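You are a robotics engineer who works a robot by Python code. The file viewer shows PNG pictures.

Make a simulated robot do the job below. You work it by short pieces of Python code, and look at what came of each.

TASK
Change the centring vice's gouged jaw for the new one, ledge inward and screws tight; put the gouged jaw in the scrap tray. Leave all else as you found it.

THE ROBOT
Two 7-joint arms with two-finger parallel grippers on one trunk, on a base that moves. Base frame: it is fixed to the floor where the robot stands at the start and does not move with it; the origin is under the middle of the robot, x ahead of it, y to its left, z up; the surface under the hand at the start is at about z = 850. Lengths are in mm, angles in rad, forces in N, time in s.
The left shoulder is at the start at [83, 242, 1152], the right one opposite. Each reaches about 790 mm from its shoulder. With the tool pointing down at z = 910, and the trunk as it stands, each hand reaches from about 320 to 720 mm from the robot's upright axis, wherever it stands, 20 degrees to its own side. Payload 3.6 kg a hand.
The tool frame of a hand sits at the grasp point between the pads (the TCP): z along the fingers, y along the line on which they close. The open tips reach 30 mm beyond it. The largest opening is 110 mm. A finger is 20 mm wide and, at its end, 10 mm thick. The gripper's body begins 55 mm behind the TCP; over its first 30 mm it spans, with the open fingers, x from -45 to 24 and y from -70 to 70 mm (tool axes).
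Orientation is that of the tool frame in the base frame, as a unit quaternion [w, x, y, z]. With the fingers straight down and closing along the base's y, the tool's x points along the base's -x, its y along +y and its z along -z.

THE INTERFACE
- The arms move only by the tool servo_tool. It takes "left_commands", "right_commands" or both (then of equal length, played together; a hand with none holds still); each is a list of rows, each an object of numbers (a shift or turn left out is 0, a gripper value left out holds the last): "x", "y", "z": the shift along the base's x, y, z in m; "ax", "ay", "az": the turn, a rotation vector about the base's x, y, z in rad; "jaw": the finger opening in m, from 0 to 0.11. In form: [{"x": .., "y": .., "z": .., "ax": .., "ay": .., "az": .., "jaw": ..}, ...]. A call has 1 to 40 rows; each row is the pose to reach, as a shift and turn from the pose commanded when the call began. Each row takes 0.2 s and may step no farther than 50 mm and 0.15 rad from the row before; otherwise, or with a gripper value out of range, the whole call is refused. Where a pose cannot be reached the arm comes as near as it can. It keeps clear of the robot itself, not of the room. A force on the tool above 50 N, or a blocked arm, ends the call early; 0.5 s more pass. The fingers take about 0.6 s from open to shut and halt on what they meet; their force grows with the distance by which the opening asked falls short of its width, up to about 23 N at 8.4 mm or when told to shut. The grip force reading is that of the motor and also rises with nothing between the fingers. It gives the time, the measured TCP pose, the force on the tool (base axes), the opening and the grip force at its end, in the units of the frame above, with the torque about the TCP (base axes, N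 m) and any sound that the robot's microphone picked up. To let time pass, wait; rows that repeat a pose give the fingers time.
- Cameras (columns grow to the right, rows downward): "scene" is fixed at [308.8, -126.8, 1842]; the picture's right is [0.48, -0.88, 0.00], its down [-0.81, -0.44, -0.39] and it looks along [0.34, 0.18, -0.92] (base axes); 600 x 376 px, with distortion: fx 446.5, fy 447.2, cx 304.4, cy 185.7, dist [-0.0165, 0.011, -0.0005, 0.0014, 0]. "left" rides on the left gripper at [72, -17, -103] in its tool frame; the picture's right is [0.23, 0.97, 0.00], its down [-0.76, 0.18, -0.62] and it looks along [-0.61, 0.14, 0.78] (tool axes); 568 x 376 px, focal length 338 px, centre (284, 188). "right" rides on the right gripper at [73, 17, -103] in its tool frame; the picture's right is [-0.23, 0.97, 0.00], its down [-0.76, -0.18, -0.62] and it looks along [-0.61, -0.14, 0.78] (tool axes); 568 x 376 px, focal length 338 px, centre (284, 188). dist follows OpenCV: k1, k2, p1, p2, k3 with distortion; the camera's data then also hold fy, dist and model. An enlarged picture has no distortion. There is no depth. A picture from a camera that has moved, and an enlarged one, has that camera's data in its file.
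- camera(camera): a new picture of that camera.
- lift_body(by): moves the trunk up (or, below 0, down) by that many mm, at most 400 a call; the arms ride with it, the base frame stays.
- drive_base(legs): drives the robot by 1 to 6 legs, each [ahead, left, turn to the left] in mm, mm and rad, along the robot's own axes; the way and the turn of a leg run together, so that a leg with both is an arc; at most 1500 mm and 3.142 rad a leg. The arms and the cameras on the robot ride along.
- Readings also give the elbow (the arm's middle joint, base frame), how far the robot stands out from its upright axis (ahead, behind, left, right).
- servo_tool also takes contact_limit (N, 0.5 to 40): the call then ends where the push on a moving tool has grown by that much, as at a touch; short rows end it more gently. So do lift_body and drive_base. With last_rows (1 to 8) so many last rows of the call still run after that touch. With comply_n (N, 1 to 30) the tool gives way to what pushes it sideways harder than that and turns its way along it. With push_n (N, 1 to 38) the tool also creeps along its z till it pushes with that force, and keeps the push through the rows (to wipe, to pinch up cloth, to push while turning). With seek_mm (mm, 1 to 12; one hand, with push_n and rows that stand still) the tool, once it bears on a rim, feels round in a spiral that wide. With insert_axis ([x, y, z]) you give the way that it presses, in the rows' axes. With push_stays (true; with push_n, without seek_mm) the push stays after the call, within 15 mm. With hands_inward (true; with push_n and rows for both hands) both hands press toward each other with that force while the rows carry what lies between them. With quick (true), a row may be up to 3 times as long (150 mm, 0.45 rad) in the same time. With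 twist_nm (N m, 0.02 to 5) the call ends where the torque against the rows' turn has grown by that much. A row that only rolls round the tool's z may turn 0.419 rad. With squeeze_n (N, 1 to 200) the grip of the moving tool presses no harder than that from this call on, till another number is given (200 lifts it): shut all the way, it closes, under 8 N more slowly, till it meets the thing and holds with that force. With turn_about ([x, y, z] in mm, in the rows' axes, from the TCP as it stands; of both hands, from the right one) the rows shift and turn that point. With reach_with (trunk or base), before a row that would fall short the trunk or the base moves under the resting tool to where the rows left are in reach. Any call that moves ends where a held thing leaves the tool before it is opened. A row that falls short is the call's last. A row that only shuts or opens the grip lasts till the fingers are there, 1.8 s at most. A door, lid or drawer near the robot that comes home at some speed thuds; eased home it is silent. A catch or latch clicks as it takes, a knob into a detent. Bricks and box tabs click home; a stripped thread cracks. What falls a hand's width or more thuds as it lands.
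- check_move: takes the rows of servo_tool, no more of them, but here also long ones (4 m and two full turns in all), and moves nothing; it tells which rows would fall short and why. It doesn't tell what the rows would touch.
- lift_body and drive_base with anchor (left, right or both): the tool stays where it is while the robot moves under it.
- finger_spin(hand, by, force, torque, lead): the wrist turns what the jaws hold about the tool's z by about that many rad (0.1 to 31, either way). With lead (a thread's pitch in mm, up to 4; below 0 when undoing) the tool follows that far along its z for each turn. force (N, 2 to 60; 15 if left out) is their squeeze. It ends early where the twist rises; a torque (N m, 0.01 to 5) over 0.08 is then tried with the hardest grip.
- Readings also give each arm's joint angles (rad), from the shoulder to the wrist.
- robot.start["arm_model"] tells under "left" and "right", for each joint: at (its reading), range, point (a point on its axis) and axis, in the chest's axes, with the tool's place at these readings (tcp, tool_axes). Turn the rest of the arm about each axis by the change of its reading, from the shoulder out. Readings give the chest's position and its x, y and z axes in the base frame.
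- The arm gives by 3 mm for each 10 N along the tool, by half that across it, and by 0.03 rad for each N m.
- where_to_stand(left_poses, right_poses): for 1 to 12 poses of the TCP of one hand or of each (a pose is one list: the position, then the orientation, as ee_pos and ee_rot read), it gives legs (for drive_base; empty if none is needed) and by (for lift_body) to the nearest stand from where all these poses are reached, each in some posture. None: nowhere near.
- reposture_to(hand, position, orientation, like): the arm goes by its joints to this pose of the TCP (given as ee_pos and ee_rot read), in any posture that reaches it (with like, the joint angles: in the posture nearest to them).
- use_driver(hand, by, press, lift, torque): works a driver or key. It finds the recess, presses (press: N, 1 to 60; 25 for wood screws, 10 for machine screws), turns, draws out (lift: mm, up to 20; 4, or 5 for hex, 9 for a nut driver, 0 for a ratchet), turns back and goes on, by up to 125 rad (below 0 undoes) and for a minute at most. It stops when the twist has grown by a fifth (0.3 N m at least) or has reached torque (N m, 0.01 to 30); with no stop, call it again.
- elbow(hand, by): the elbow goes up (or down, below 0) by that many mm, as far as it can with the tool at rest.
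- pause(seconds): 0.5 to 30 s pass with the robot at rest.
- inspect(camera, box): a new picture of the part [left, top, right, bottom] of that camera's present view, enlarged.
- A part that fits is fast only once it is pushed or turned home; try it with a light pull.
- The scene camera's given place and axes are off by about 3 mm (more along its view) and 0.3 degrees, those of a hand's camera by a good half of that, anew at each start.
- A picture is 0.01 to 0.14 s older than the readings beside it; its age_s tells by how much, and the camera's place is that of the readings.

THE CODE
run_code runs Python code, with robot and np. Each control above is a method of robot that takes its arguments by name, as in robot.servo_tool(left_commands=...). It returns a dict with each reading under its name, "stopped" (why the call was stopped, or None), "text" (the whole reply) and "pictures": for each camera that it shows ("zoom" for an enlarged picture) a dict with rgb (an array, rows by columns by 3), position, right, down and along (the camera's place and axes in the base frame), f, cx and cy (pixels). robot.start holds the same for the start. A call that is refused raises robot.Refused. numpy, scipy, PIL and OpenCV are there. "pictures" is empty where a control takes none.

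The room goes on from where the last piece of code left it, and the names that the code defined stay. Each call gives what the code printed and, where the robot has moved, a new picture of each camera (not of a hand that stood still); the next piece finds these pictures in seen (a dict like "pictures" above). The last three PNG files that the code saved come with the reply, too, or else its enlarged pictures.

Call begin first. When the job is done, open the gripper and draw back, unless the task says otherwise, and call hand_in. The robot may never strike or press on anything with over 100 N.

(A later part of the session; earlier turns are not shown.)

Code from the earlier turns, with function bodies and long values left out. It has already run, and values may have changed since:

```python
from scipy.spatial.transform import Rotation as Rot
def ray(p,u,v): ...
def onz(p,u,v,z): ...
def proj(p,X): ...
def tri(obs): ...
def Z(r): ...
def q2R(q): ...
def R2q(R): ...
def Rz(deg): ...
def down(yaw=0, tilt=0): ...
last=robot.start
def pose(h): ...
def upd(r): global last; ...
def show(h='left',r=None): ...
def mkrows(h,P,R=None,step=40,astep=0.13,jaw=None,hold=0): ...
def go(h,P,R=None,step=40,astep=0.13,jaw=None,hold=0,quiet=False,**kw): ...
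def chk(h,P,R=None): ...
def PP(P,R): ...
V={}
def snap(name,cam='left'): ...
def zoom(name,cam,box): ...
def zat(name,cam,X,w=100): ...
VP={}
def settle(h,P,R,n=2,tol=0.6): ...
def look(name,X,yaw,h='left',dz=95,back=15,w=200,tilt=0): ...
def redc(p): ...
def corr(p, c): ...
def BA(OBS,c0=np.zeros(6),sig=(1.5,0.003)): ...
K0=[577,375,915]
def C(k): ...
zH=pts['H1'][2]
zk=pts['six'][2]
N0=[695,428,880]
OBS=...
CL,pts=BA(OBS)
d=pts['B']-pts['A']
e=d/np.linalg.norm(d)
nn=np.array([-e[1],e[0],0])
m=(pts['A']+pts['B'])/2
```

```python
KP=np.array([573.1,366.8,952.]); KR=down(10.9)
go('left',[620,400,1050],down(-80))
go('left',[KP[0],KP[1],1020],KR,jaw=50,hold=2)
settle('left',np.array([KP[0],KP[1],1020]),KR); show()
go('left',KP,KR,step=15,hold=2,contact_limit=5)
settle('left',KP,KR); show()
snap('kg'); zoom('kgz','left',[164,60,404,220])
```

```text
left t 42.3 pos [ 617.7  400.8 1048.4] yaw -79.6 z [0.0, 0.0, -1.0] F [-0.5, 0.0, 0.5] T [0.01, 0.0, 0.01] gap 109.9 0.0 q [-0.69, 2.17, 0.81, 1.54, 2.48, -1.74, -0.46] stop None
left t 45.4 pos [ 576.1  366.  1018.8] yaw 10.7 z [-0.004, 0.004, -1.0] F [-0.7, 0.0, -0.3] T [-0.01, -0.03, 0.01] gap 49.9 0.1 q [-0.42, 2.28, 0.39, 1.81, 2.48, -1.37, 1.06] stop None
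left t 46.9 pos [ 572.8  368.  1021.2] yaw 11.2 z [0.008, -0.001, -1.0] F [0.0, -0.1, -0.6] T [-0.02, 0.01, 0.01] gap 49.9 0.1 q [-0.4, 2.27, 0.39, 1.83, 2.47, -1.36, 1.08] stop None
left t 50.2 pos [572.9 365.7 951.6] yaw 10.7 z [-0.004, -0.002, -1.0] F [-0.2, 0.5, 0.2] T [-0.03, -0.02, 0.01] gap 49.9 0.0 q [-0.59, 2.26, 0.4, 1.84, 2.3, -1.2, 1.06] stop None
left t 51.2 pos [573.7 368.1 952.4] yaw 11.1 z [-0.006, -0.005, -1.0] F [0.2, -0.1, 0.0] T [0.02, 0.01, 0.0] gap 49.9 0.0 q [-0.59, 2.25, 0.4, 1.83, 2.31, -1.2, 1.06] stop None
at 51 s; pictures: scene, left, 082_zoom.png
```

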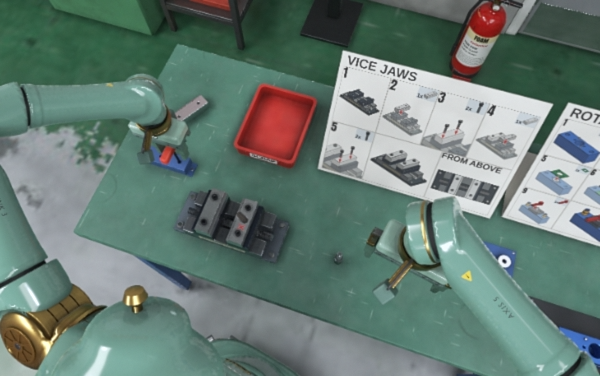

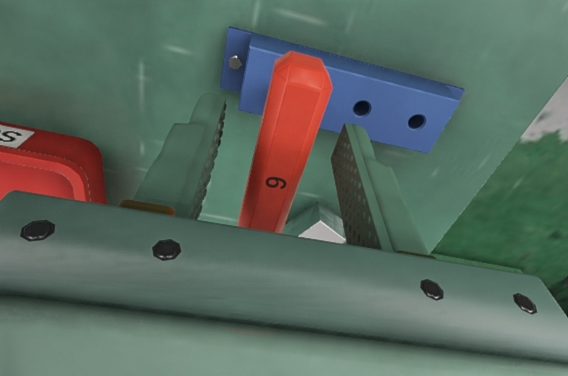

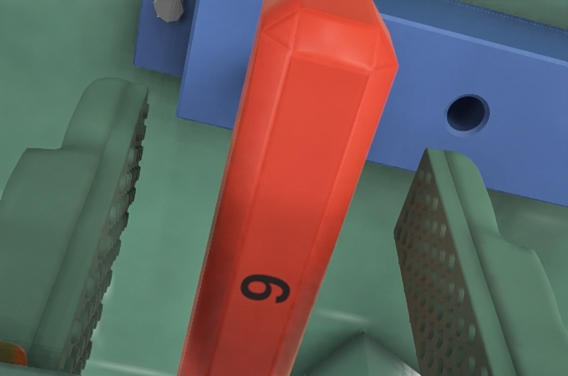

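```python
def tool_of(X,h='left',ps=None):
    p,R=ps or pose(h); return R.T@(np.array(X)-p)
print(proj(C('kgz'),pts['six']),proj(C('kgz'),pts['H1']))
print(tri([(C('kgz'),264,288),(C('k1z'),255,200),(C('k2z'),256,250),(C('k3z'),298,237)]))
print(tool_of(onz(C('kgz'),264,288,963)))
def settle(h,P,R,n=3,tol=0.6,atol=0.004,g=0.6):
    P=np.array(P,float)
    for i in range(n):
        p,R0=pose(h); rv=Rot.from_matrix(R@R0.T).as_rotvec()
        if np.linalg.norm(p-P)<tol and np.linalg.norm(rv)<atol: break
        go(h,p+(P-p)*g,Rot.from_rotvec(rv*g).as_matrix()@R0,hold=2,quiet=True)
def grip(h,w,n=3,**kw):
    r=upd(robot.servo_tool(**{h+'_commands':[dict(jaw=w/1000)]*n},**kw)); show(h); return r
def rel(h,d,step=10,hold=1,**kw):
    p,R=pose(h); return go(h,p+np.array(d,float),None,step=step,hold=hold,**kw)
settle('left',KP,KR); show()
grip('left',0,n=5,squeeze_n=200)
KG=pose('left')
snap('kg2'); zoom('kg2z','left',[164,60,404,220])
rel('left',[0,0,10],step=5,contact_limit=10)
rel('left',[0,0,50],step=10,contact_limit=10)
```

```text
[269.19 279.43] [471.7  105.57]
(array([573.46, 366.79, 964.98]), [0.89, 0.35, 1.1, 0.37])
[ -1.87  -1.41 -10.61]
left t 53.3 pos [572.5 367.9 950.8] yaw 10.7 z [0.002, 0.002, -1.0] F [-0.6, -0.4, -0.7] T [0.0, -0.01, -0.04] gap 49.9 0.0 q [-0.58, 2.25, 0.39, 1.85, 2.29, -1.19, 1.07] stop None
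left t 54.7 pos [572.4 367.5 951.3] yaw 10.7 z [0.002, 0.002, -1.0] F [-0.4, 1.2, 1.9] T [0.02, -0.02, -0.01] gap 17.3 23.0 q [-0.58, 2.25, 0.39, 1.85, 2.29, -1.19, 1.07] stop None
left t 55.7 pos [572.4 366.8 961.7] yaw 10.7 z [0.002, 0.0, -1.0] F [0.0, -0.2, -0.4] T [0.0, -0.04, 0.01] gap 17.3 23.1 q [-0.56, 2.25, 0.39, 1.85, 2.31, -1.22, 1.07] stop None
left t 58.1 pos [ 571.5  367.5 1011.5] yaw 10.7 z [0.002, 0.002, -1.0] F [0.5, -0.5, -0.5] T [0.0, 0.0, -0.02] gap 17.3 23.3 q [-0.43, 2.26, 0.38, 1.84, 2.44, -1.34, 1.06] stop None
at 58 s; pictures: scene, left, 089_zoom.png
```

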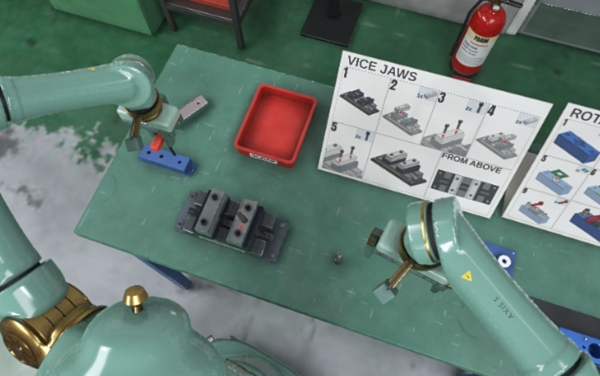

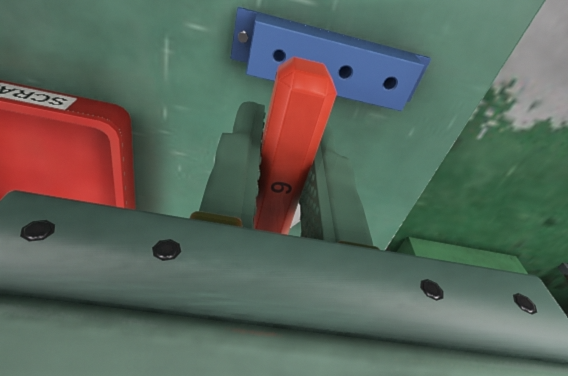

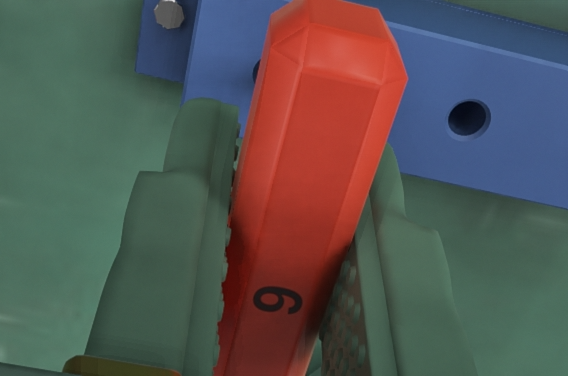

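```python
for yaw in (100,85,70):
  for tilt in (45,-45):
    R=down(yaw,tilt)
    if R[1,2]>0:
        print(yaw,tilt,R[:,2]); chk('right',[500,-30,1010],R)
show('right')
```

```text
100 -45 [-0.12  0.7  -0.71]
right hand would fall short: row 6, 7, 8, 9, 10 (row 6: joint 7 at its end (1 is at the shoulder); short by 20.0 mm and 0.192 rad; another posture of the arm reaches the last pose; with reach_with the robot looks for a place from which the rows are in reach)
85 -45 [ 0.06  0.7  -0.71]
right hand would fall short: row 8, 9 (row 8: joint 7 at its end (1 is at the shoulder); short by 22.0 mm and 0.192 rad; another posture of the arm reaches the last pose; with reach_with the robot looks for a place from which the rows are in reach)
70 -45 [ 0.24  0.66 -0.71]
every row is in reach
right t 58.1 pos [ 527.4 -188.9 1128.3] yaw -0.1 z [-0.002, 0.002, -1.0] F [0.8, 0.0, -0.1] T [0.0, -0.01, 0.0] gap 109.9 0.0 q [2.38, 0.76, -1.81, 1.94, -1.72, 1.96, -2.65] stop None
at 58 s; pictures: scene
```

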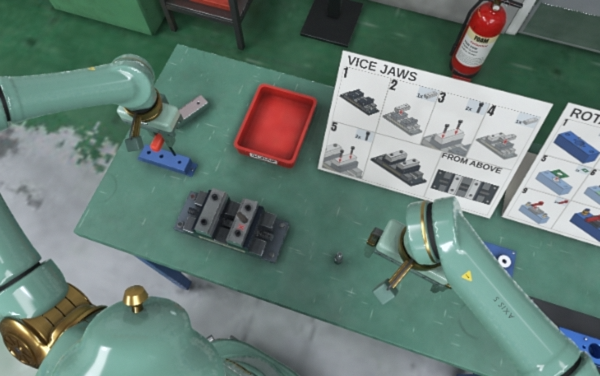

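```python
RO=down(70,-45)
go('right',[470,-60,1090],RO,hold=1)
go('right',[455,-25,1020],RO,hold=2)
A=pts['A'].copy();B=pts['B'].copy()
rel('left',[0,0,70],step=30)
go('left',[A[0],A[1],1080],down(-79.5),hold=2)
settle('left',[A[0],A[1],1065],down(-79.5)); show()
snap('r1','right'); zat('r1z','right',[A[0],A[1],950],120)
```

```text
right t 60.7 pos [ 471.1  -60.9 1089.4] yaw 70.0 z [0.246, 0.663, -0.707] F [0.1, 0.7, -0.3] T [0.03, -0.01, -0.01] gap 109.9 0.0 q [1.99, 0.92, -1.53, 2.45, -1.86, 1.01, -3.0] stop None
right t 61.7 pos [ 454.   -23.  1020.9] yaw 69.9 z [0.239, 0.666, -0.707] F [-0.1, -0.4, 0.0] T [0.02, 0.01, -0.02] gap 109.9 0.0 q [1.85, 0.76, -1.67, 2.5, -2.28, 0.97, -2.69] stop None
left t 62.8 pos [ 573.   364.7 1082.9] yaw 10.7 z [0.0, 0.0, -1.0] F [-0.3, -0.3, -0.8] T [0.0, 0.0, -0.01] gap 17.3 22.7 q [-0.29, 2.31, 0.4, 1.77, 2.64, -1.54, 1.08] stop None
left t 66.0 pos [ 479.   135.7 1076.7] yaw -79.3 z [-0.005, -0.003, -1.0] F [-0.6, -0.6, 0.8] T [0.02, 0.01, 0.01] gap 17.3 23.1 q [-0.61, 2.52, 1.11, 2.16, 2.58, -1.54, 0.37] stop None
left t 68.4 pos [ 477.6  133.2 1066.2] yaw -79.3 z [0.0, 0.0, -1.0] F [0.1, 0.6, -1.0] T [0.03, 0.0, 0.0] gap 17.3 22.2 q [-0.67, 2.51, 1.14, 2.18, 2.52, -1.54, 0.43] stop None
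at 68 s; pictures: scene, right, left, 106_zoom.png
```

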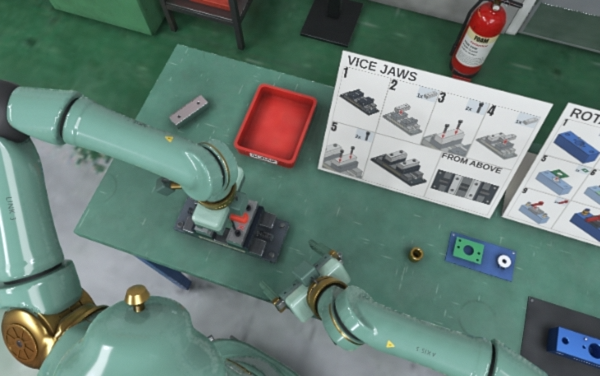

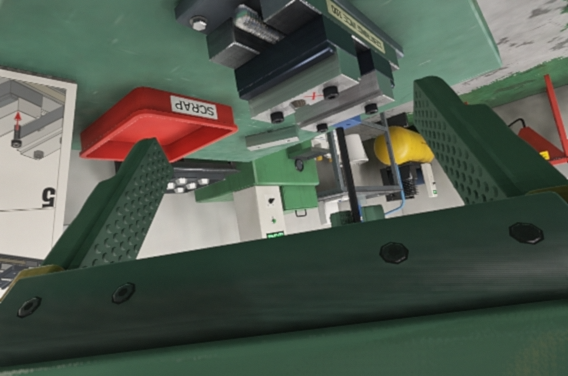

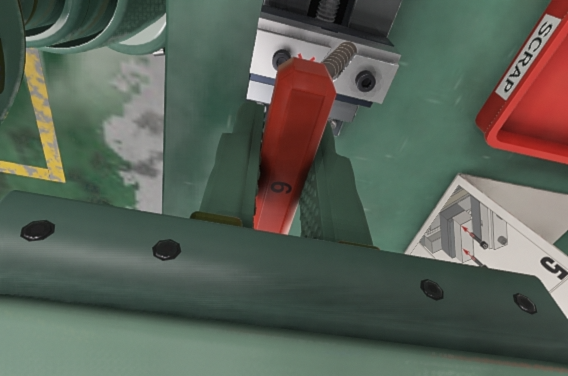

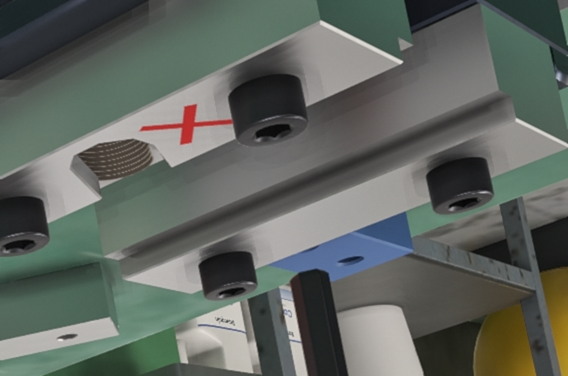

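```python
print(tri([(V['r1z'],273,131),(C('a1z'),333,90),(C('a2z'),169,149),(C('a3z'),228,300)]))
def lat(p,u,v,X):
    # point on ray nearest to vertical line through X
    o,d=ray(p,u,v); t=((np.array(X)[:2]-o[:2])@d[:2])/(d[:2]@d[:2]); return o+t*d
print(lat(V['r1z'],273,131,A),lat(V['r1z'],311,273,A))
for nm,yaw in (('t1',-79.5),('t2',-169.5),('t3',10.5)):
    P=[A[0],A[1],1047]
    go('left',P,down(yaw),hold=2,quiet=True); settle('left',P,down(yaw),n=2); show()
    zat(nm,'right',[A[0],A[1],950],95); VP[nm]=pose('left')
```

```text
(array([479.29, 131.79, 940.76]), [1.37, 0.8, 1.12, 1.9])
[479.42 132.25 939.12] [477.8  132.74 965.95]
left t 70.5 pos [ 479.3  132.4 1046.6] yaw -79.4 z [-0.005, 0.007, -1.0] F [-0.2, 0.7, -1.3] T [0.03, -0.02, 0.05] gap 17.3 22.8 q [-0.7, 2.53, 1.12, 2.19, 2.46, -1.5, 0.43] stop None
left t 75.2 pos [ 478.8  132.5 1047.8] yaw -169.8 z [0.002, 0.004, -1.0] F [-0.3, 0.1, -0.2] T [0.02, 0.02, 0.0] gap 17.3 22.7 q [-0.95, 2.46, 1.38, 2.19, 2.45, -1.75, -0.96] stop None
left t 81.1 pos [ 475.9  130.6 1049.5] yaw 60.6 z [0.009, 0.012, -1.0] F [-0.4, 0.0, 0.8] T [0.0, 0.0, -0.04] gap 17.3 23.5 q [-1.13, 2.46, 1.63, 2.21, 2.52, -2.01, -3.01] stop None
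at 81 s; pictures: scene, left, 112_zoom.png, 117_zoom.png, 122_zoom.png
```

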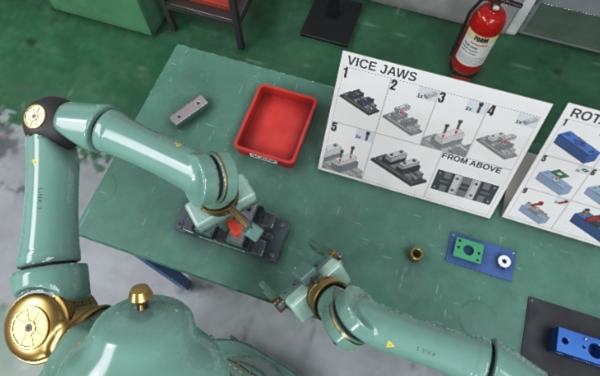

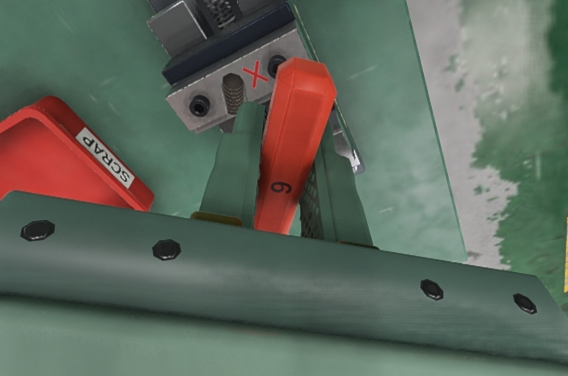

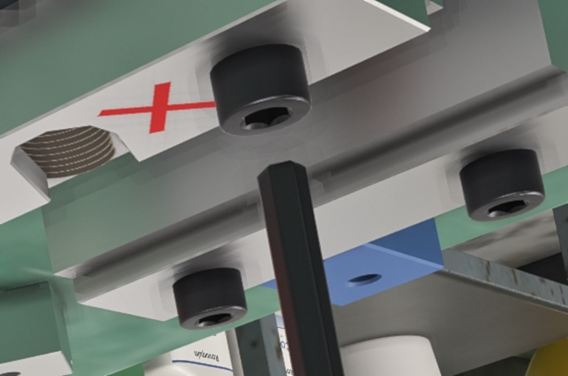

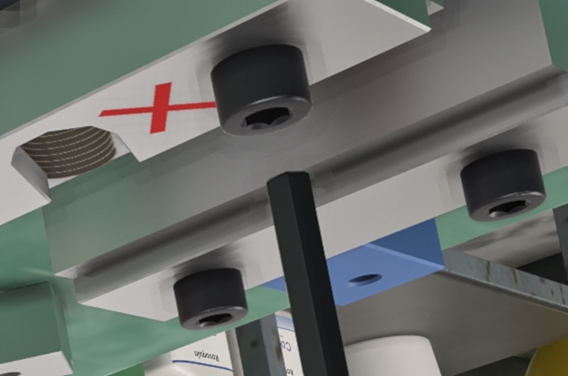

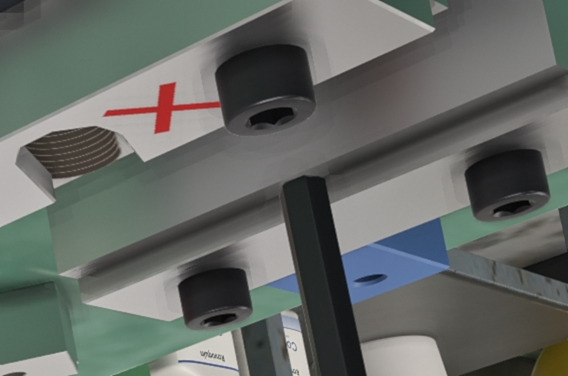

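```python
rowsA=[];bb=[]
for nm,tp,sp in (('t1',(282,171),(266,117)),('t2',(289,179),(266,117)),('t3',(303,184),(269,117))):
    p,R=VP[nm]; s=lat(V[nm],*sp,A); t=lat(V[nm],*tp,A)
    o,d=ray(V[nm],*sp); n=np.array([-d[1],d[0],0]);n/=np.linalg.norm(n)
    print(nm,'screw',s,'tip',t,'lat',(t-s)@n,'pred',(p+R[:,2]*100-A)@n,'len',p[2]-t[2],n)
    rowsA.append([n@R[:,0],n@R[:,1],1]);bb.append((t-s)@n-(p+R[:,2]*100-A)@n)
print(np.linalg.solve(rowsA,bb))
P=[A[0],A[1],1050]
go('left',P,down(-190),hold=0); go('left',P,down(-109.5),hold=2); settle('left',P,down(-109.5)); show()
```

```text
t1 screw [479.58 132.2  939.31] tip [478.88 132.41 947.52] lat 0.728109381955824 pred 0.7805162693503249 len 99.0752445022149 [-0.95  0.3   0.  ]
t2 screw [479.68 132.16 939.2 ] tip [478.28 132.6  948.78] lat 1.459521256753665 pred 0.5918343470912972 len 99.01833391312766 [-0.95  0.3   0.  ]
t3 screw [479.8  132.12 939.15] tip [477.11 132.95 949.82] lat 2.8160786837297844 pred 2.320782980627418 len 99.68343429296044 [-0.95  0.3   0.  ]
[-0.61  0.21  0.42]
left t 84.7 pos [ 479.5  131.9 1048.2] yaw 169.6 z [-0.004, 0.0, -1.0] F [-0.3, -0.3, -0.9] T [0.01, 0.02, -0.01] gap 17.3 22.8 q [-0.74, 2.5, 1.2, 2.19, 2.49, -1.58, -1.46] stop None
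left t 88.4 pos [ 477.   132.7 1051.6] yaw -109.4 z [0.006, -0.001, -1.0] F [-0.4, 0.6, -1.1] T [0.01, 0.03, -0.02] gap 17.3 23.2 q [-0.68, 2.51, 1.14, 2.2, 2.49, -1.52, -0.08] stop None
left t 90.4 pos [ 479.9  132.  1049.3] yaw -109.2 z [0.001, -0.002, -1.0] F [0.0, -0.5, -0.1] T [-0.04, 0.01, 0.01] gap 17.3 22.9 q [-0.68, 2.52, 1.14, 2.19, 2.49, -1.52, -0.09] stop None
at 90 s; pictures: scene, left
```

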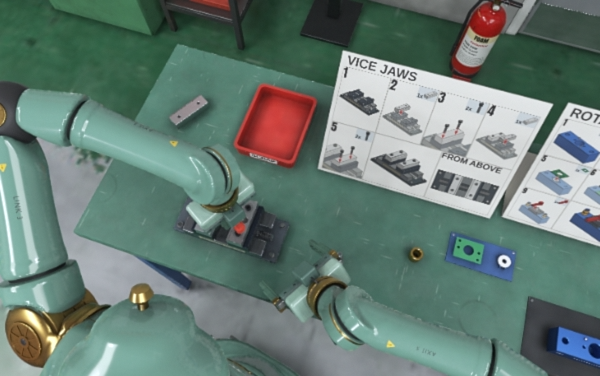

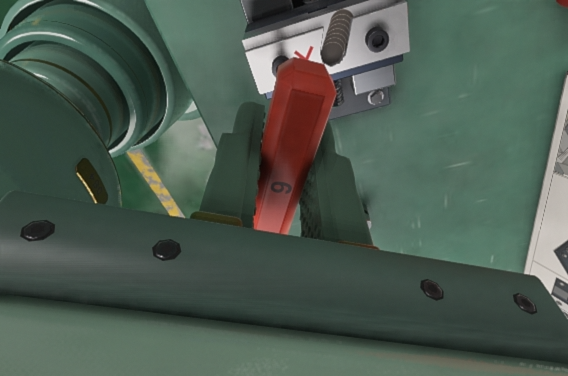

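```python
rel('left',[0,0,15])
print(last['left_elbow'])
r=upd(robot.elbow(hand='left',by=-70)); show(); print(r['text'])
P=[A[0],A[1],1046]
go('left',P,down(-109.5),hold=2); settle('left',P,down(-109.5)); show(); print(last['left_elbow'])
zat('t4','right',[A[0],A[1],950],95)
```

```text
left t 91.4 pos [ 480.1  131.7 1064.4] yaw -109.2 z [0.001, -0.002, -1.0] F [-0.3, 0.2, 0.2] T [0.0, 0.0, 0.04] gap 17.3 22.9 q [-0.67, 2.51, 1.16, 2.17, 2.54, -1.56, -0.09] stop None
[394.5, 403.9, 1314.9]
left t 92.5 pos [ 480.   132.2 1064.9] yaw -109.2 z [0.001, -0.002, -1.0] F [0.4, 0.1, -1.1] T [0.03, 0.03, 0.01] gap 17.3 23.0 q [-0.98, 2.45, 1.51, 2.17, 2.54, -1.89, 0.17] stop None
time: 92.5
left_ee_pos: [480.0, 132.2, 1064.9]
left_ee_rot: [0.001, 0.815, 0.579, 0.0]
left_contact_force: [0.4, 0.1, -1.1]
left_torque: [0.03, 0.03, 0.01]
left_finger_gap: 17.3
left_gripper_force: 23.0
left_joint angles: [-0.983, 2.454, 1.508, 2.171, 2.543, -1.89, 0.173]
left_elbow: [421.9, 417.7, 1250.8]
right_ee_pos: [455.2, -22.4, 1020.7]
right_ee_rot: [0.312, -0.528, 0.758, 0.222]
right_contact_force: [-0.2, 1.0, 0.1]
right_torque: [0.02, -0.01, 0.01]
right_finger_gap: 109.9
right_gripper_force: 0.1
right_joint angles: [1.866, 0.764, -1.649, 2.505, -2.262, 0.986, -2.691]
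right_elbow: [427.6, -440.7, 1173.6]
trunk travel left (down, up): [-263.0, 500.0]
robot x, y, heading: [100.0, -0.5, -0.003]
stands out: [442.0, 290.0, 479.0, 500.0]
chest position: [165.5, 0.2, 1151.7]
chest axes: [[0.9833, -0.0032, -0.1821], [0.0032, 1.0, 0.0], [0.1821, -0.0006, 0.9833]]
left t 93.1 pos [ 478.1  131.  1044.8] yaw -109.8 z [-0.003, 0.008, -1.0] F [0.4, 0.5, -0.4] T [0.02, 0.0, -0.02] gap 17.3 23.5 q [-0.98, 2.46, 1.45, 2.19, 2.48, -1.83, 0.14] stop None
left t 95.3 pos [ 478.9  131.7 1047.2] yaw -109.2 z [0.0, 0.0, -1.0] F [0.6, -0.5, 0.1] T [-0.03, 0.01, -0.01] gap 17.3 23.6 q [-0.94, 2.46, 1.4, 2.2, 2.47, -1.77, 0.11] stop None
[421.6, 414.9, 1260.4]
at 95 s; pictures: scene, left, 137_zoom.png
```

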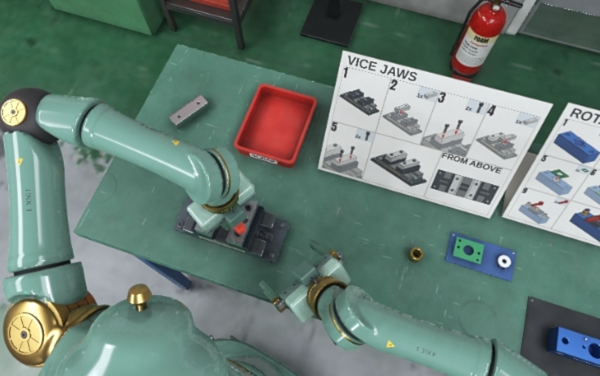

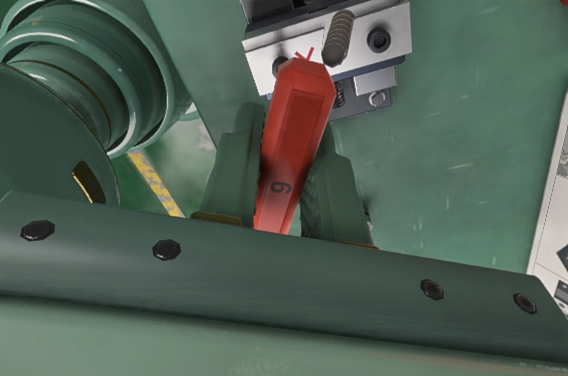

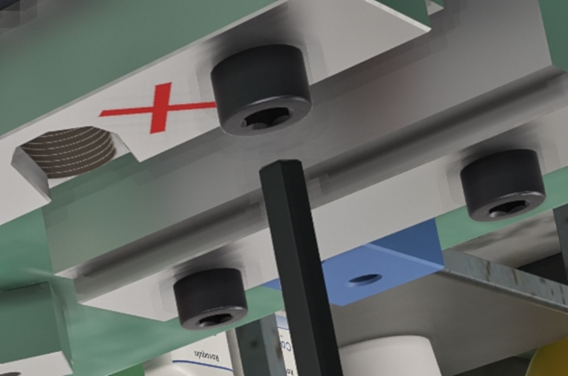

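```python
r=upd(robot.use_driver(hand='left',by=-6.3,press=10,lift=5)); print(r['text']); show()
zat('t5','right',[A[0],A[1],950],95)
```

```text
time: 142.8
left_ee_pos: [480.4, 133.2, 1036.1]
left_ee_rot: [0.007, 0.984, 0.179, 0.008]
left_contact_force: [-0.7, -0.2, -1.8]
left_torque: [-0.08, 0.09, 0.05]
left_finger_gap: 17.3
left_gripper_force: 23.2
left_joint angles: [-0.721, 2.501, 1.155, 2.22, 2.428, -1.511, -0.929]
left_elbow: [402.8, 403.8, 1296.9]
right_ee_pos: [455.2, -22.3, 1020.7]
right_ee_rot: [0.312, -0.528, 0.758, 0.222]
right_contact_force: [-0.8, 0.2, -0.2]
right_torque: [-0.01, -0.01, -0.01]
right_finger_gap: 109.9
right_gripper_force: 0.1
right_joint angles: [1.885, 0.763, -1.637, 2.51, -2.241, 0.993, -2.691]
right_elbow: [429.3, -440.1, 1170.6]
trunk travel left (down, up): [-259.0, 504.0]
robot x, y, heading: [100.0, -0.5, -0.003]
stands out: [467.0, 290.0, 478.0, 500.0]
chest position: [166.1, -0.8, 1146.6]
chest axes: [[0.9823, -0.0032, -0.1874], [0.0033, 1.0, 0.0001], [0.1874, -0.0007, 0.9823]]
turned: -6.266
left t 142.8 pos [ 480.4  133.2 1036.1] yaw -159.4 z [0.018, -0.011, -1.0] F [-0.7, -0.2, -1.8] T [-0.08, 0.09, 0.05] gap 17.3 23.2 q [-0.72, 2.5, 1.16, 2.22, 2.43, -1.51, -0.93] stop None
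at 143 s; pictures: scene, left, 141_zoom.png
```

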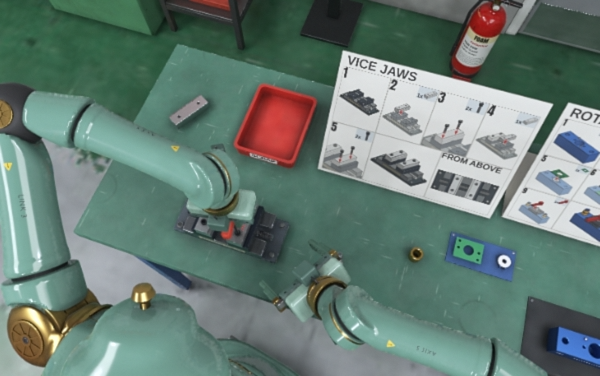

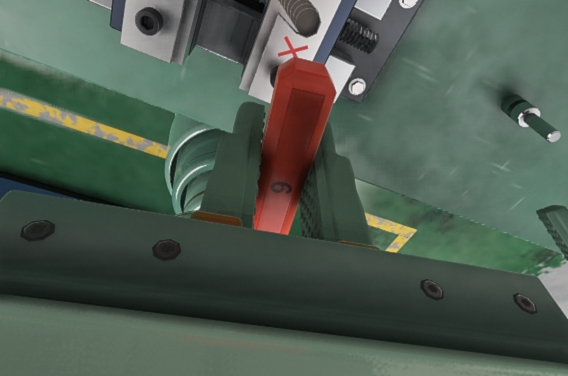

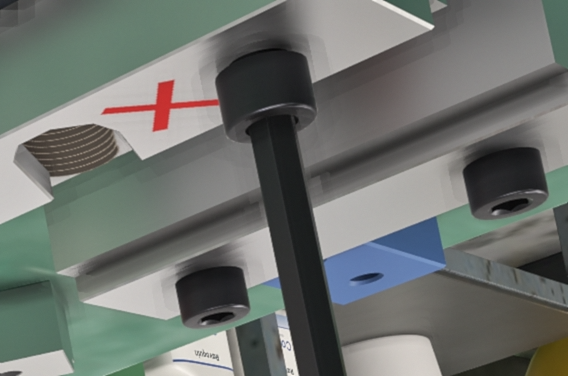

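```python
import datetime
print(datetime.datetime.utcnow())
def roll(h,ang,step=0.14,dz=0,hold=0,**kw):
    # ang>0: clockwise seen from behind the tool (tightens)
    p,R=pose(h); n=int(np.ceil(abs(ang)/step)); rows=[]
    for i in list(range(1,n+1))+[n]*hold:
        a=R[:,2]*ang*i/n; d=R[:,2]*dz*i/n/1000
        rows.append(dict(x=float(d[0]),y=float(d[1]),z=float(d[2]),ax=float(a[0]),ay=float(a[1]),az=float(a[2])))
    r=upd(robot.servo_tool(**{h+'_commands':rows},**kw)); show(h); return r
roll('left',-0.5,twist_nm=0.5)
roll('left',-0.4,twist_nm=0.5)
p,R=pose('left')
go('left',p-R[:,2]*16,None,step=4,hold=1,contact_limit=10)
P=[B[0],B[1],1055]
go('left',P,down(-109.5),step=20,hold=2)
P=[B[0],B[1],1046]
go('left',P,down(-109.5),hold=2); settle('left',P,down(-109.5)); show()
zat('t6','right',[A[0],A[1],950],95)
zat('t7','right',[B[0],B[1],950],95)
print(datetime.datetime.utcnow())
```

```text
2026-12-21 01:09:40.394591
left t 144.1 pos [ 480.4  133.7 1036.1] yaw -131.0 z [0.017, -0.003, -1.0] F [-0.6, 1.0, 2.4] T [0.04, 0.06, 0.02] gap 17.3 22.8 q [-0.7, 2.52, 1.12, 2.22, 2.43, -1.48, -0.46] stop None
left t 145.1 pos [ 479.5  133.7 1036.2] yaw -108.4 z [0.016, -0.008, -1.0] F [-0.9, 0.7, -0.8] T [0.07, 0.07, -0.01] gap 17.3 22.1 q [-0.72, 2.5, 1.14, 2.22, 2.43, -1.5, -0.04] stop None
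left t 146.4 pos [ 478.3  131.1 1052.3] yaw -108.4 z [0.016, -0.008, -1.0] F [0.4, -0.6, -1.1] T [0.0, -0.03, 0.02] gap 17.3 23.3 q [-0.67, 2.51, 1.15, 2.2, 2.49, -1.53, -0.06] stop None
left t 147.7 pos [ 538.3  144.7 1053.7] yaw -109.4 z [-0.001, 0.004, -1.0] F [-0.6, 0.8, 0.5] T [0.0, -0.02, -0.01] gap 17.3 22.7 q [-0.74, 2.53, 1.14, 1.98, 2.52, -1.62, -0.22] stop None
left t 148.4 pos [ 537.2  143.3 1047.1] yaw -109.4 z [-0.002, 0.006, -1.0] F [0.9, 0.5, -0.8] T [0.01, -0.03, 0.0] gap 17.3 22.9 q [-0.75, 2.53, 1.13, 1.99, 2.5, -1.6, -0.22] stop None
left t 150.7 pos [ 538.4  142.3 1045.9] yaw -109.7 z [-0.004, 0.002, -1.0] F [-0.2, 0.6, -1.0] T [0.01, 0.0, -0.01] gap 17.3 23.3 q [-0.76, 2.53, 1.13, 1.98, 2.5, -1.6, -0.23] stop None
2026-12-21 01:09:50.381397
at 151 s; pictures: scene, left, 152_zoom.png, 154_zoom.png
```

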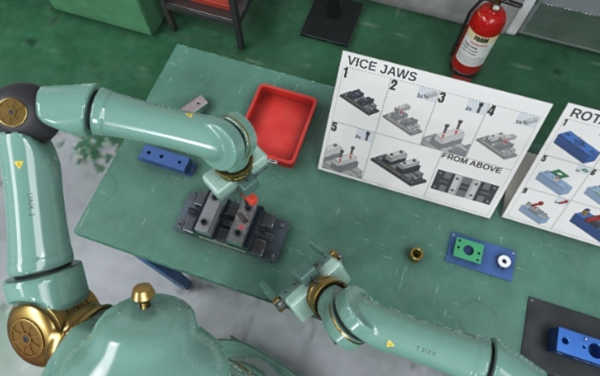

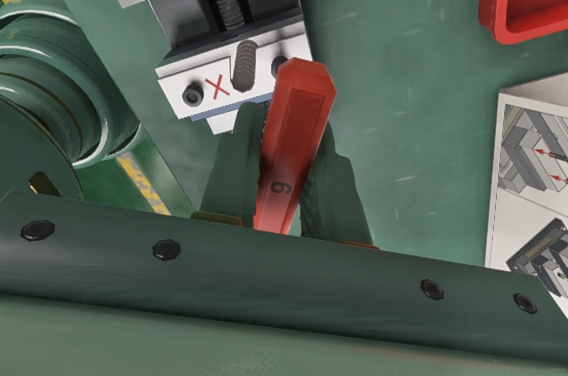

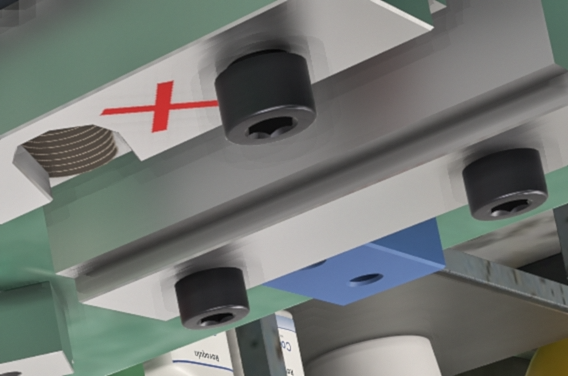

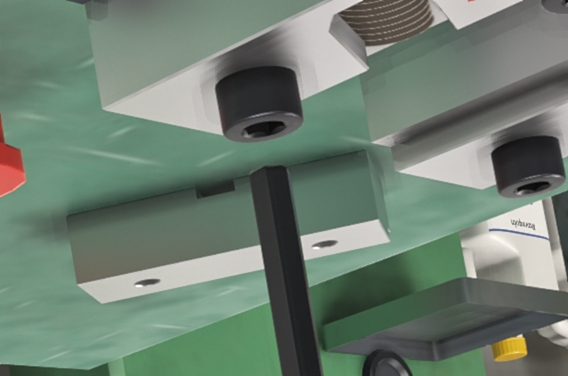

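```python
r=upd(robot.use_driver(hand='left',by=-0.1,press=10,lift=5)); print(r['text'].split('chest axes')[1]); show()
zat('t8','right',[B[0],B[1],950],95)
```

```text
: [[0.9826, -0.0032, -0.1857], [0.0032, 1.0, -0.0001], [0.1857, -0.0005, 0.9826]]
turned: -0.07
left t 189.1 pos [ 537.2  140.1 1034. ] yaw -136.5 z [0.022, 0.032, -0.999] F [-0.4, 0.6, -1.0] T [0.0, 0.0, -0.04] gap 17.3 23.3 q [-0.92, 2.51, 1.29, 2.0, 2.42, -1.75, -0.54] stop None
at 189 s; pictures: scene, left, 158_zoom.png
```

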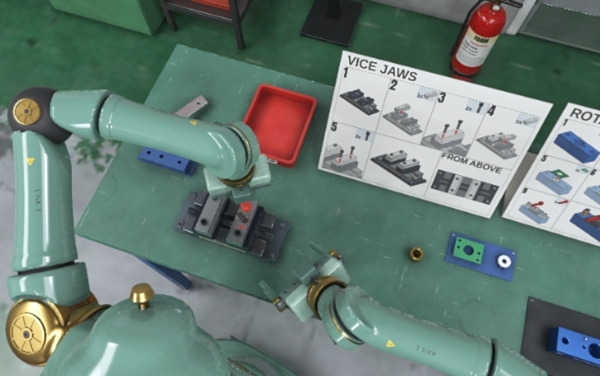

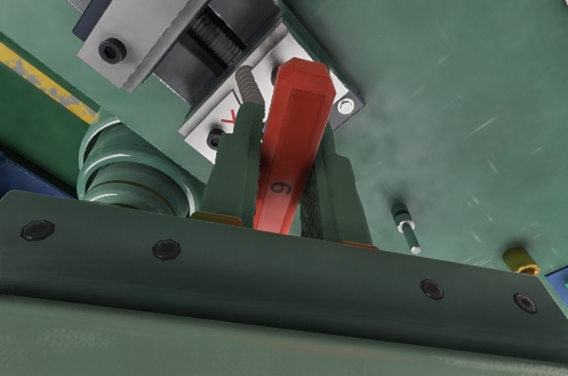

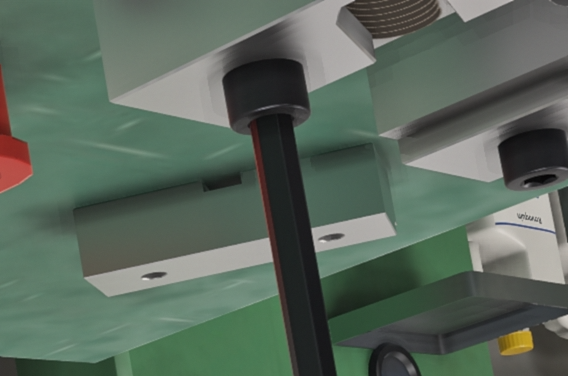

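```python
def yaw_of(R): return np.degrees(np.arctan2(-R[0,1],R[1,1]))
def upright(h='left',L=99,dz=0):
    p,R=pose(h); tip=p+R[:,2]*L; R2=down(yaw_of(R))
    return go(h,tip+[0,0,L+dz],R2,astep=0.015,hold=1)
upright()
for i in range(14):
    r=roll('left',-0.05,hold=1)
    if abs(r['left_torque'][2])>3: break
```

```text
left t 190.2 pos [ 540.9  142.  1036.1] yaw -136.3 z [-0.006, 0.004, -1.0] F [-0.8, -0.9, -1.0] T [0.0, 0.08, 0.0] gap 17.3 22.6 q [-0.93, 2.49, 1.3, 1.98, 2.45, -1.74, -0.58] stop None
left t 191.1 pos [ 539.4  142.8 1035.2] yaw -133.6 z [-0.002, -0.001, -1.0] F [-0.4, -1.7, 0.4] T [-0.15, 0.0, 0.01] gap 17.3 22.8 q [-0.92, 2.49, 1.28, 1.99, 2.44, -1.72, -0.54] stop None
left t 191.7 pos [ 539.   144.4 1035.1] yaw -130.7 z [0.005, 0.004, -1.0] F [0.6, -1.4, -2.0] T [-0.13, -0.12, -0.03] gap 17.3 23.0 q [-0.9, 2.49, 1.27, 2.0, 2.44, -1.71, -0.49] stop None
left t 192.6 pos [ 539.3  144.5 1035. ] yaw -127.6 z [-0.003, 0.005, -1.0] F [-0.2, -0.5, 2.3] T [-0.04, 0.0, -0.05] gap 17.3 22.7 q [-0.89, 2.5, 1.25, 1.99, 2.44, -1.7, -0.45] stop None
left t 193.0 pos [ 538.2  142.8 1035.1] yaw -125.2 z [-0.008, 0.007, -1.0] F [0.1, 0.2, 2.1] T [0.0, 0.08, -0.02] gap 17.3 22.9 q [-0.88, 2.5, 1.24, 1.99, 2.45, -1.69, -0.42] stop None
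left t 193.5 pos [ 538.6  142.8 1035.1] yaw -122.1 z [-0.01, 0.006, -1.0] F [-1.3, 0.9, 0.2] T [-0.02, 0.16, -0.04] gap 17.3 23.7 q [-0.89, 2.5, 1.25, 1.98, 2.45, -1.7, -0.36] stop None
left t 194.2 pos [ 537.9  142.3 1035. ] yaw -119.2 z [-0.002, 0.011, -1.0] F [-0.8, 0.9, -1.3] T [0.0, 0.04, -0.03] gap 17.3 23.1 q [-0.88, 2.51, 1.23, 1.99, 2.44, -1.68, -0.31] stop None
left t 194.7 pos [ 538.2  142.8 1035. ] yaw -116.0 z [-0.005, 0.004, -1.0] F [-1.3, 0.1, -1.4] T [0.05, 0.15, -0.04] gap 17.3 23.0 q [-0.87, 2.51, 1.22, 1.99, 2.45, -1.67, -0.27] stop None
left t 195.3 pos [ 538.4  142.8 1035. ] yaw -113.5 z [-0.005, 0.004, -1.0] F [-1.0, -0.5, -0.8] T [-0.01, 0.14, -0.03] gap 17.3 22.8 q [-0.86, 2.51, 1.21, 1.99, 2.45, -1.66, -0.24] stop None
left t 195.9 pos [ 537.8  143.  1035.1] yaw -110.8 z [0.001, 0.003, -1.0] F [-1.4, 0.3, -2.2] T [-0.03, 0.04, -0.03] gap 17.3 23.4 q [-0.84, 2.51, 1.19, 1.99, 2.44, -1.64, -0.2] stop None
left t 196.4 pos [ 538.3  143.1 1035.1] yaw -107.8 z [-0.005, 0.004, -1.0] F [-0.4, 1.3, 0.6] T [-0.01, 0.09, -0.04] gap 17.3 23.1 q [-0.84, 2.52, 1.18, 1.99, 2.45, -1.63, -0.16] stop None
left t 196.9 pos [ 537.8  142.6 1035.1] yaw -105.1 z [-0.0, 0.01, -1.0] F [0.1, -0.3, -0.8] T [0.06, 0.05, 0.0] gap 17.3 23.0 q [-0.82, 2.52, 1.16, 1.99, 2.45, -1.62, -0.11] stop None
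left t 197.7 pos [ 539.6  143.6 1034.6] yaw -102.1 z [0.002, 0.004, -1.0] F [0.2, 0.5, -1.7] T [0.05, 0.01, -0.03] gap 17.3 23.1 q [-0.81, 2.52, 1.15, 2.0, 2.45, -1.6, -0.07] stop None
left t 198.3 pos [ 540.   143.4 1034.5] yaw -99.1 z [-0.005, 0.006, -1.0] F [-0.9, 0.5, 0.2] T [0.02, 0.09, 0.0] gap 17.3 23.0 q [-0.8, 2.52, 1.15, 1.99, 2.46, -1.61, -0.02] stop None
left t 198.9 pos [ 539.6  142.5 1034.7] yaw -96.3 z [-0.012, 0.008, -1.0] F [-1.0, 0.9, 1.4] T [0.13, 0.11, 0.01] gap 17.3 22.9 q [-0.8, 2.53, 1.14, 1.98, 2.47, -1.6, 0.01] stop None
at 199 s; pictures: scene, left
```

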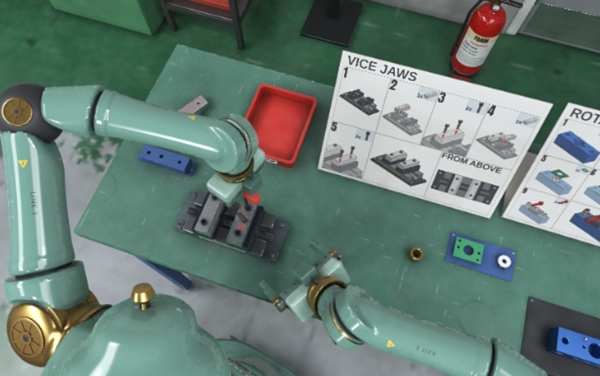

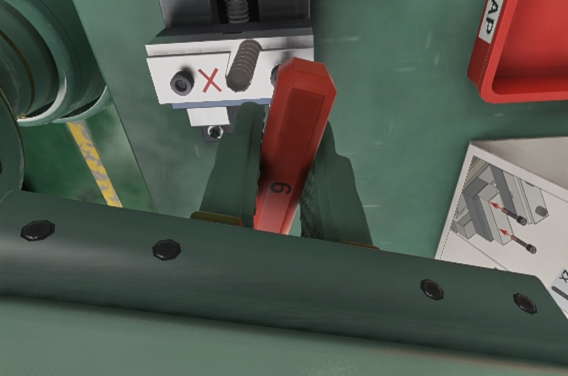

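```python
upright()
roll('left',-2.4,dz=-0.5,twist_nm=1.5)
zat('t9','right',[B[0],B[1],950],95)
p,R=pose('left')
go('left',p+[0,0,20],None,step=4,hold=1,contact_limit=10)
zat('t10','right',[B[0],B[1],950],95)
```

```text
left t 199.5 pos [ 538.9  143.5 1035.1] yaw -96.3 z [0.006, -0.0, -1.0] F [-1.9, 0.6, -1.4] T [0.04, 0.16, -0.04] gap 17.3 23.0 q [-0.79, 2.52, 1.14, 2.0, 2.45, -1.59, 0.02] stop None
left t 203.7 pos [ 538.5  143.8 1035.3] yaw 41.2 z [0.002, 0.001, -1.0] F [-1.5, -0.7, -1.5] T [-0.07, 0.14, -0.01] gap 17.3 23.2 q [-0.75, 2.54, 1.09, 2.0, 2.46, -1.54, 2.38] stop None
left t 205.0 pos [ 538.5  143.6 1055.3] yaw 41.3 z [0.005, 0.004, -1.0] F [-0.3, 0.6, -1.2] T [0.01, 0.01, -0.01] gap 17.3 22.7 q [-0.7, 2.55, 1.09, 1.98, 2.52, -1.57, 2.37] stop None
at 205 s; pictures: scene, left, 179_zoom.png, 182_zoom.png
```

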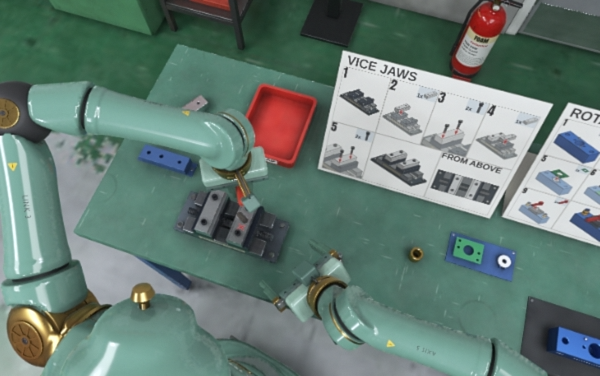

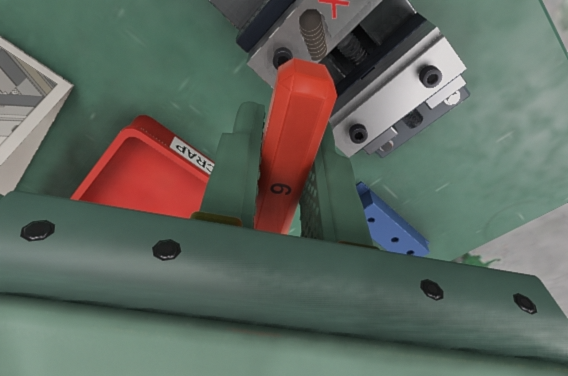

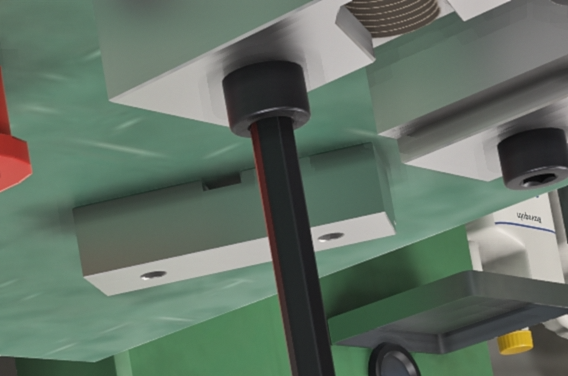

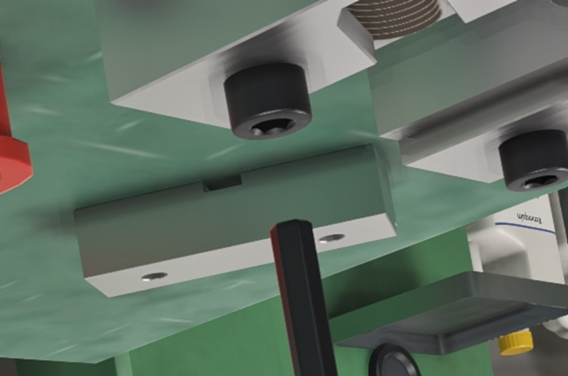

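```python
rel('left',[0,0,25],step=25)
KH=np.array([572.5,367.2]); KR=down(10.8)
go('left',[KH[0],KH[1],1075],KR,hold=1)
go('left',[KH[0],KH[1],986],KR,step=20,hold=2); settle('left',[KH[0],KH[1],986],KR); show()
zat('kh','left',[KH[0],KH[1],880],140)
r=go('left',[KH[0],KH[1],965],None,step=3,contact_limit=4)
```

```text
left t 205.8 pos [ 539.5  144.6 1080.7] yaw 41.3 z [0.005, 0.004, -1.0] F [0.0, 0.2, -0.4] T [0.02, 0.03, 0.0] gap 17.3 23.5 q [-0.68, 2.53, 1.14, 1.95, 2.6, -1.66, 2.39] stop None
left t 207.6 pos [ 571.6  364.8 1072.4] yaw 10.6 z [-0.002, 0.002, -1.0] F [0.0, -0.8, -0.2] T [-0.01, 0.02, 0.02] gap 17.3 23.1 q [-0.77, 2.02, 1.16, 1.79, 2.55, -2.06, 1.51] stop None
left t 209.0 pos [573.  367.2 987.6] yaw 11.1 z [0.002, 0.0, -1.0] F [0.2, -0.7, -1.2] T [-0.03, 0.03, -0.01] gap 17.3 22.8 q [-0.88, 1.99, 1.05, 1.85, 2.29, -1.76, 1.38] stop None
left t 211.2 pos [573.1 367.6 984.3] yaw 10.7 z [0.002, 0.0, -1.0] F [0.8, -0.4, -0.3] T [-0.02, -0.01, -0.01] gap 17.3 22.8 q [-0.89, 1.99, 1.05, 1.85, 2.28, -1.75, 1.37] stop None
left t 212.9 pos [571.  367.  975.2] yaw 10.7 z [0.002, 0.0, -1.0] F [-0.8, -0.3, -0.7] T [0.0, 0.01, 0.01] gap 17.3 22.9 q [-0.89, 2.0, 1.0, 1.85, 2.24, -1.68, 1.34] stop stopped in row 6 (left hand): the force on the tool changed by as much as was asked; the commanded pose now lies on the row's line, as far along as the tool got
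at 213 s; pictures: scene, left, 191_zoom.png
```

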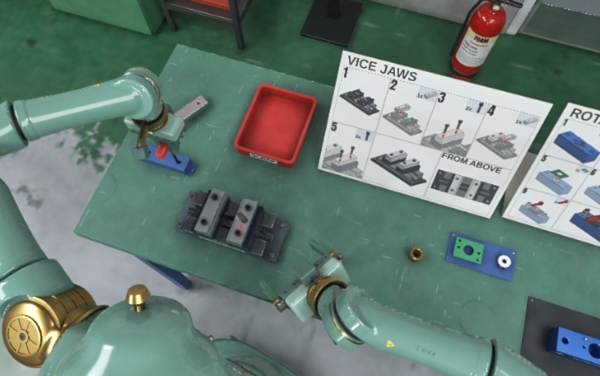

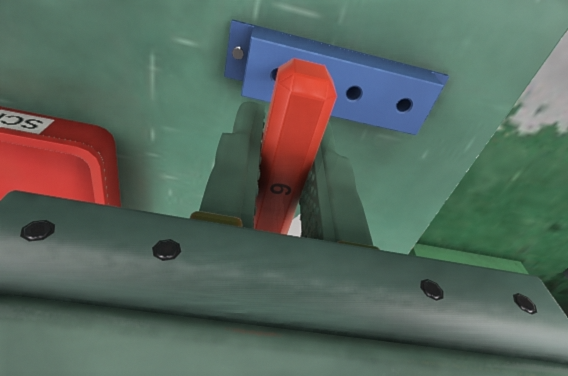

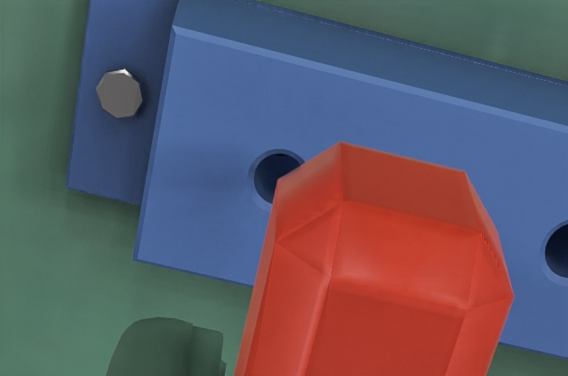

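```python
zat('s1','scene',[KH[0],KH[1],880],60)
rel('left',[1.8,0.2,1.0])
r=upd(robot.servo_tool(left_commands=[dict(x=0)]*3,push_n=6,seek_mm=3)); show(); print(r['text'].split('chest axes')[1])
zat('s2','scene',[KH[0],KH[1],880],60)
```

```text
left t 213.4 pos [572.4 368.7 976.4] yaw 10.7 z [0.002, 0.0, -1.0] F [-0.4, -1.4, -0.8] T [-0.04, -0.01, 0.0] gap 17.3 23.5 q [-0.89, 2.0, 1.0, 1.85, 2.24, -1.69, 1.33] stop None
left t 219.3 pos [576.4 366.7 950.7] yaw 11.1 z [-0.003, -0.01, -1.0] F [-1.2, -0.7, 1.7] T [0.02, 0.06, -0.01] gap 17.3 23.1 q [-0.94, 2.02, 0.97, 1.83, 2.2, -1.6, 1.3] stop stopped in row 3 (left hand): it sank and bears again, or is held from two sides; the commanded pose is now the measured one
: [[0.9838, -0.0032, -0.1794], [0.0033, 1.0, 0.0], [0.1794, -0.0006, 0.9838]]
stopped in row 3 (left hand): it sank and bears again, or is held from two sides; the commanded pose is now the measured one
at 219 s; pictures: scene, left, 195_zoom.png, 199_zoom.png
```

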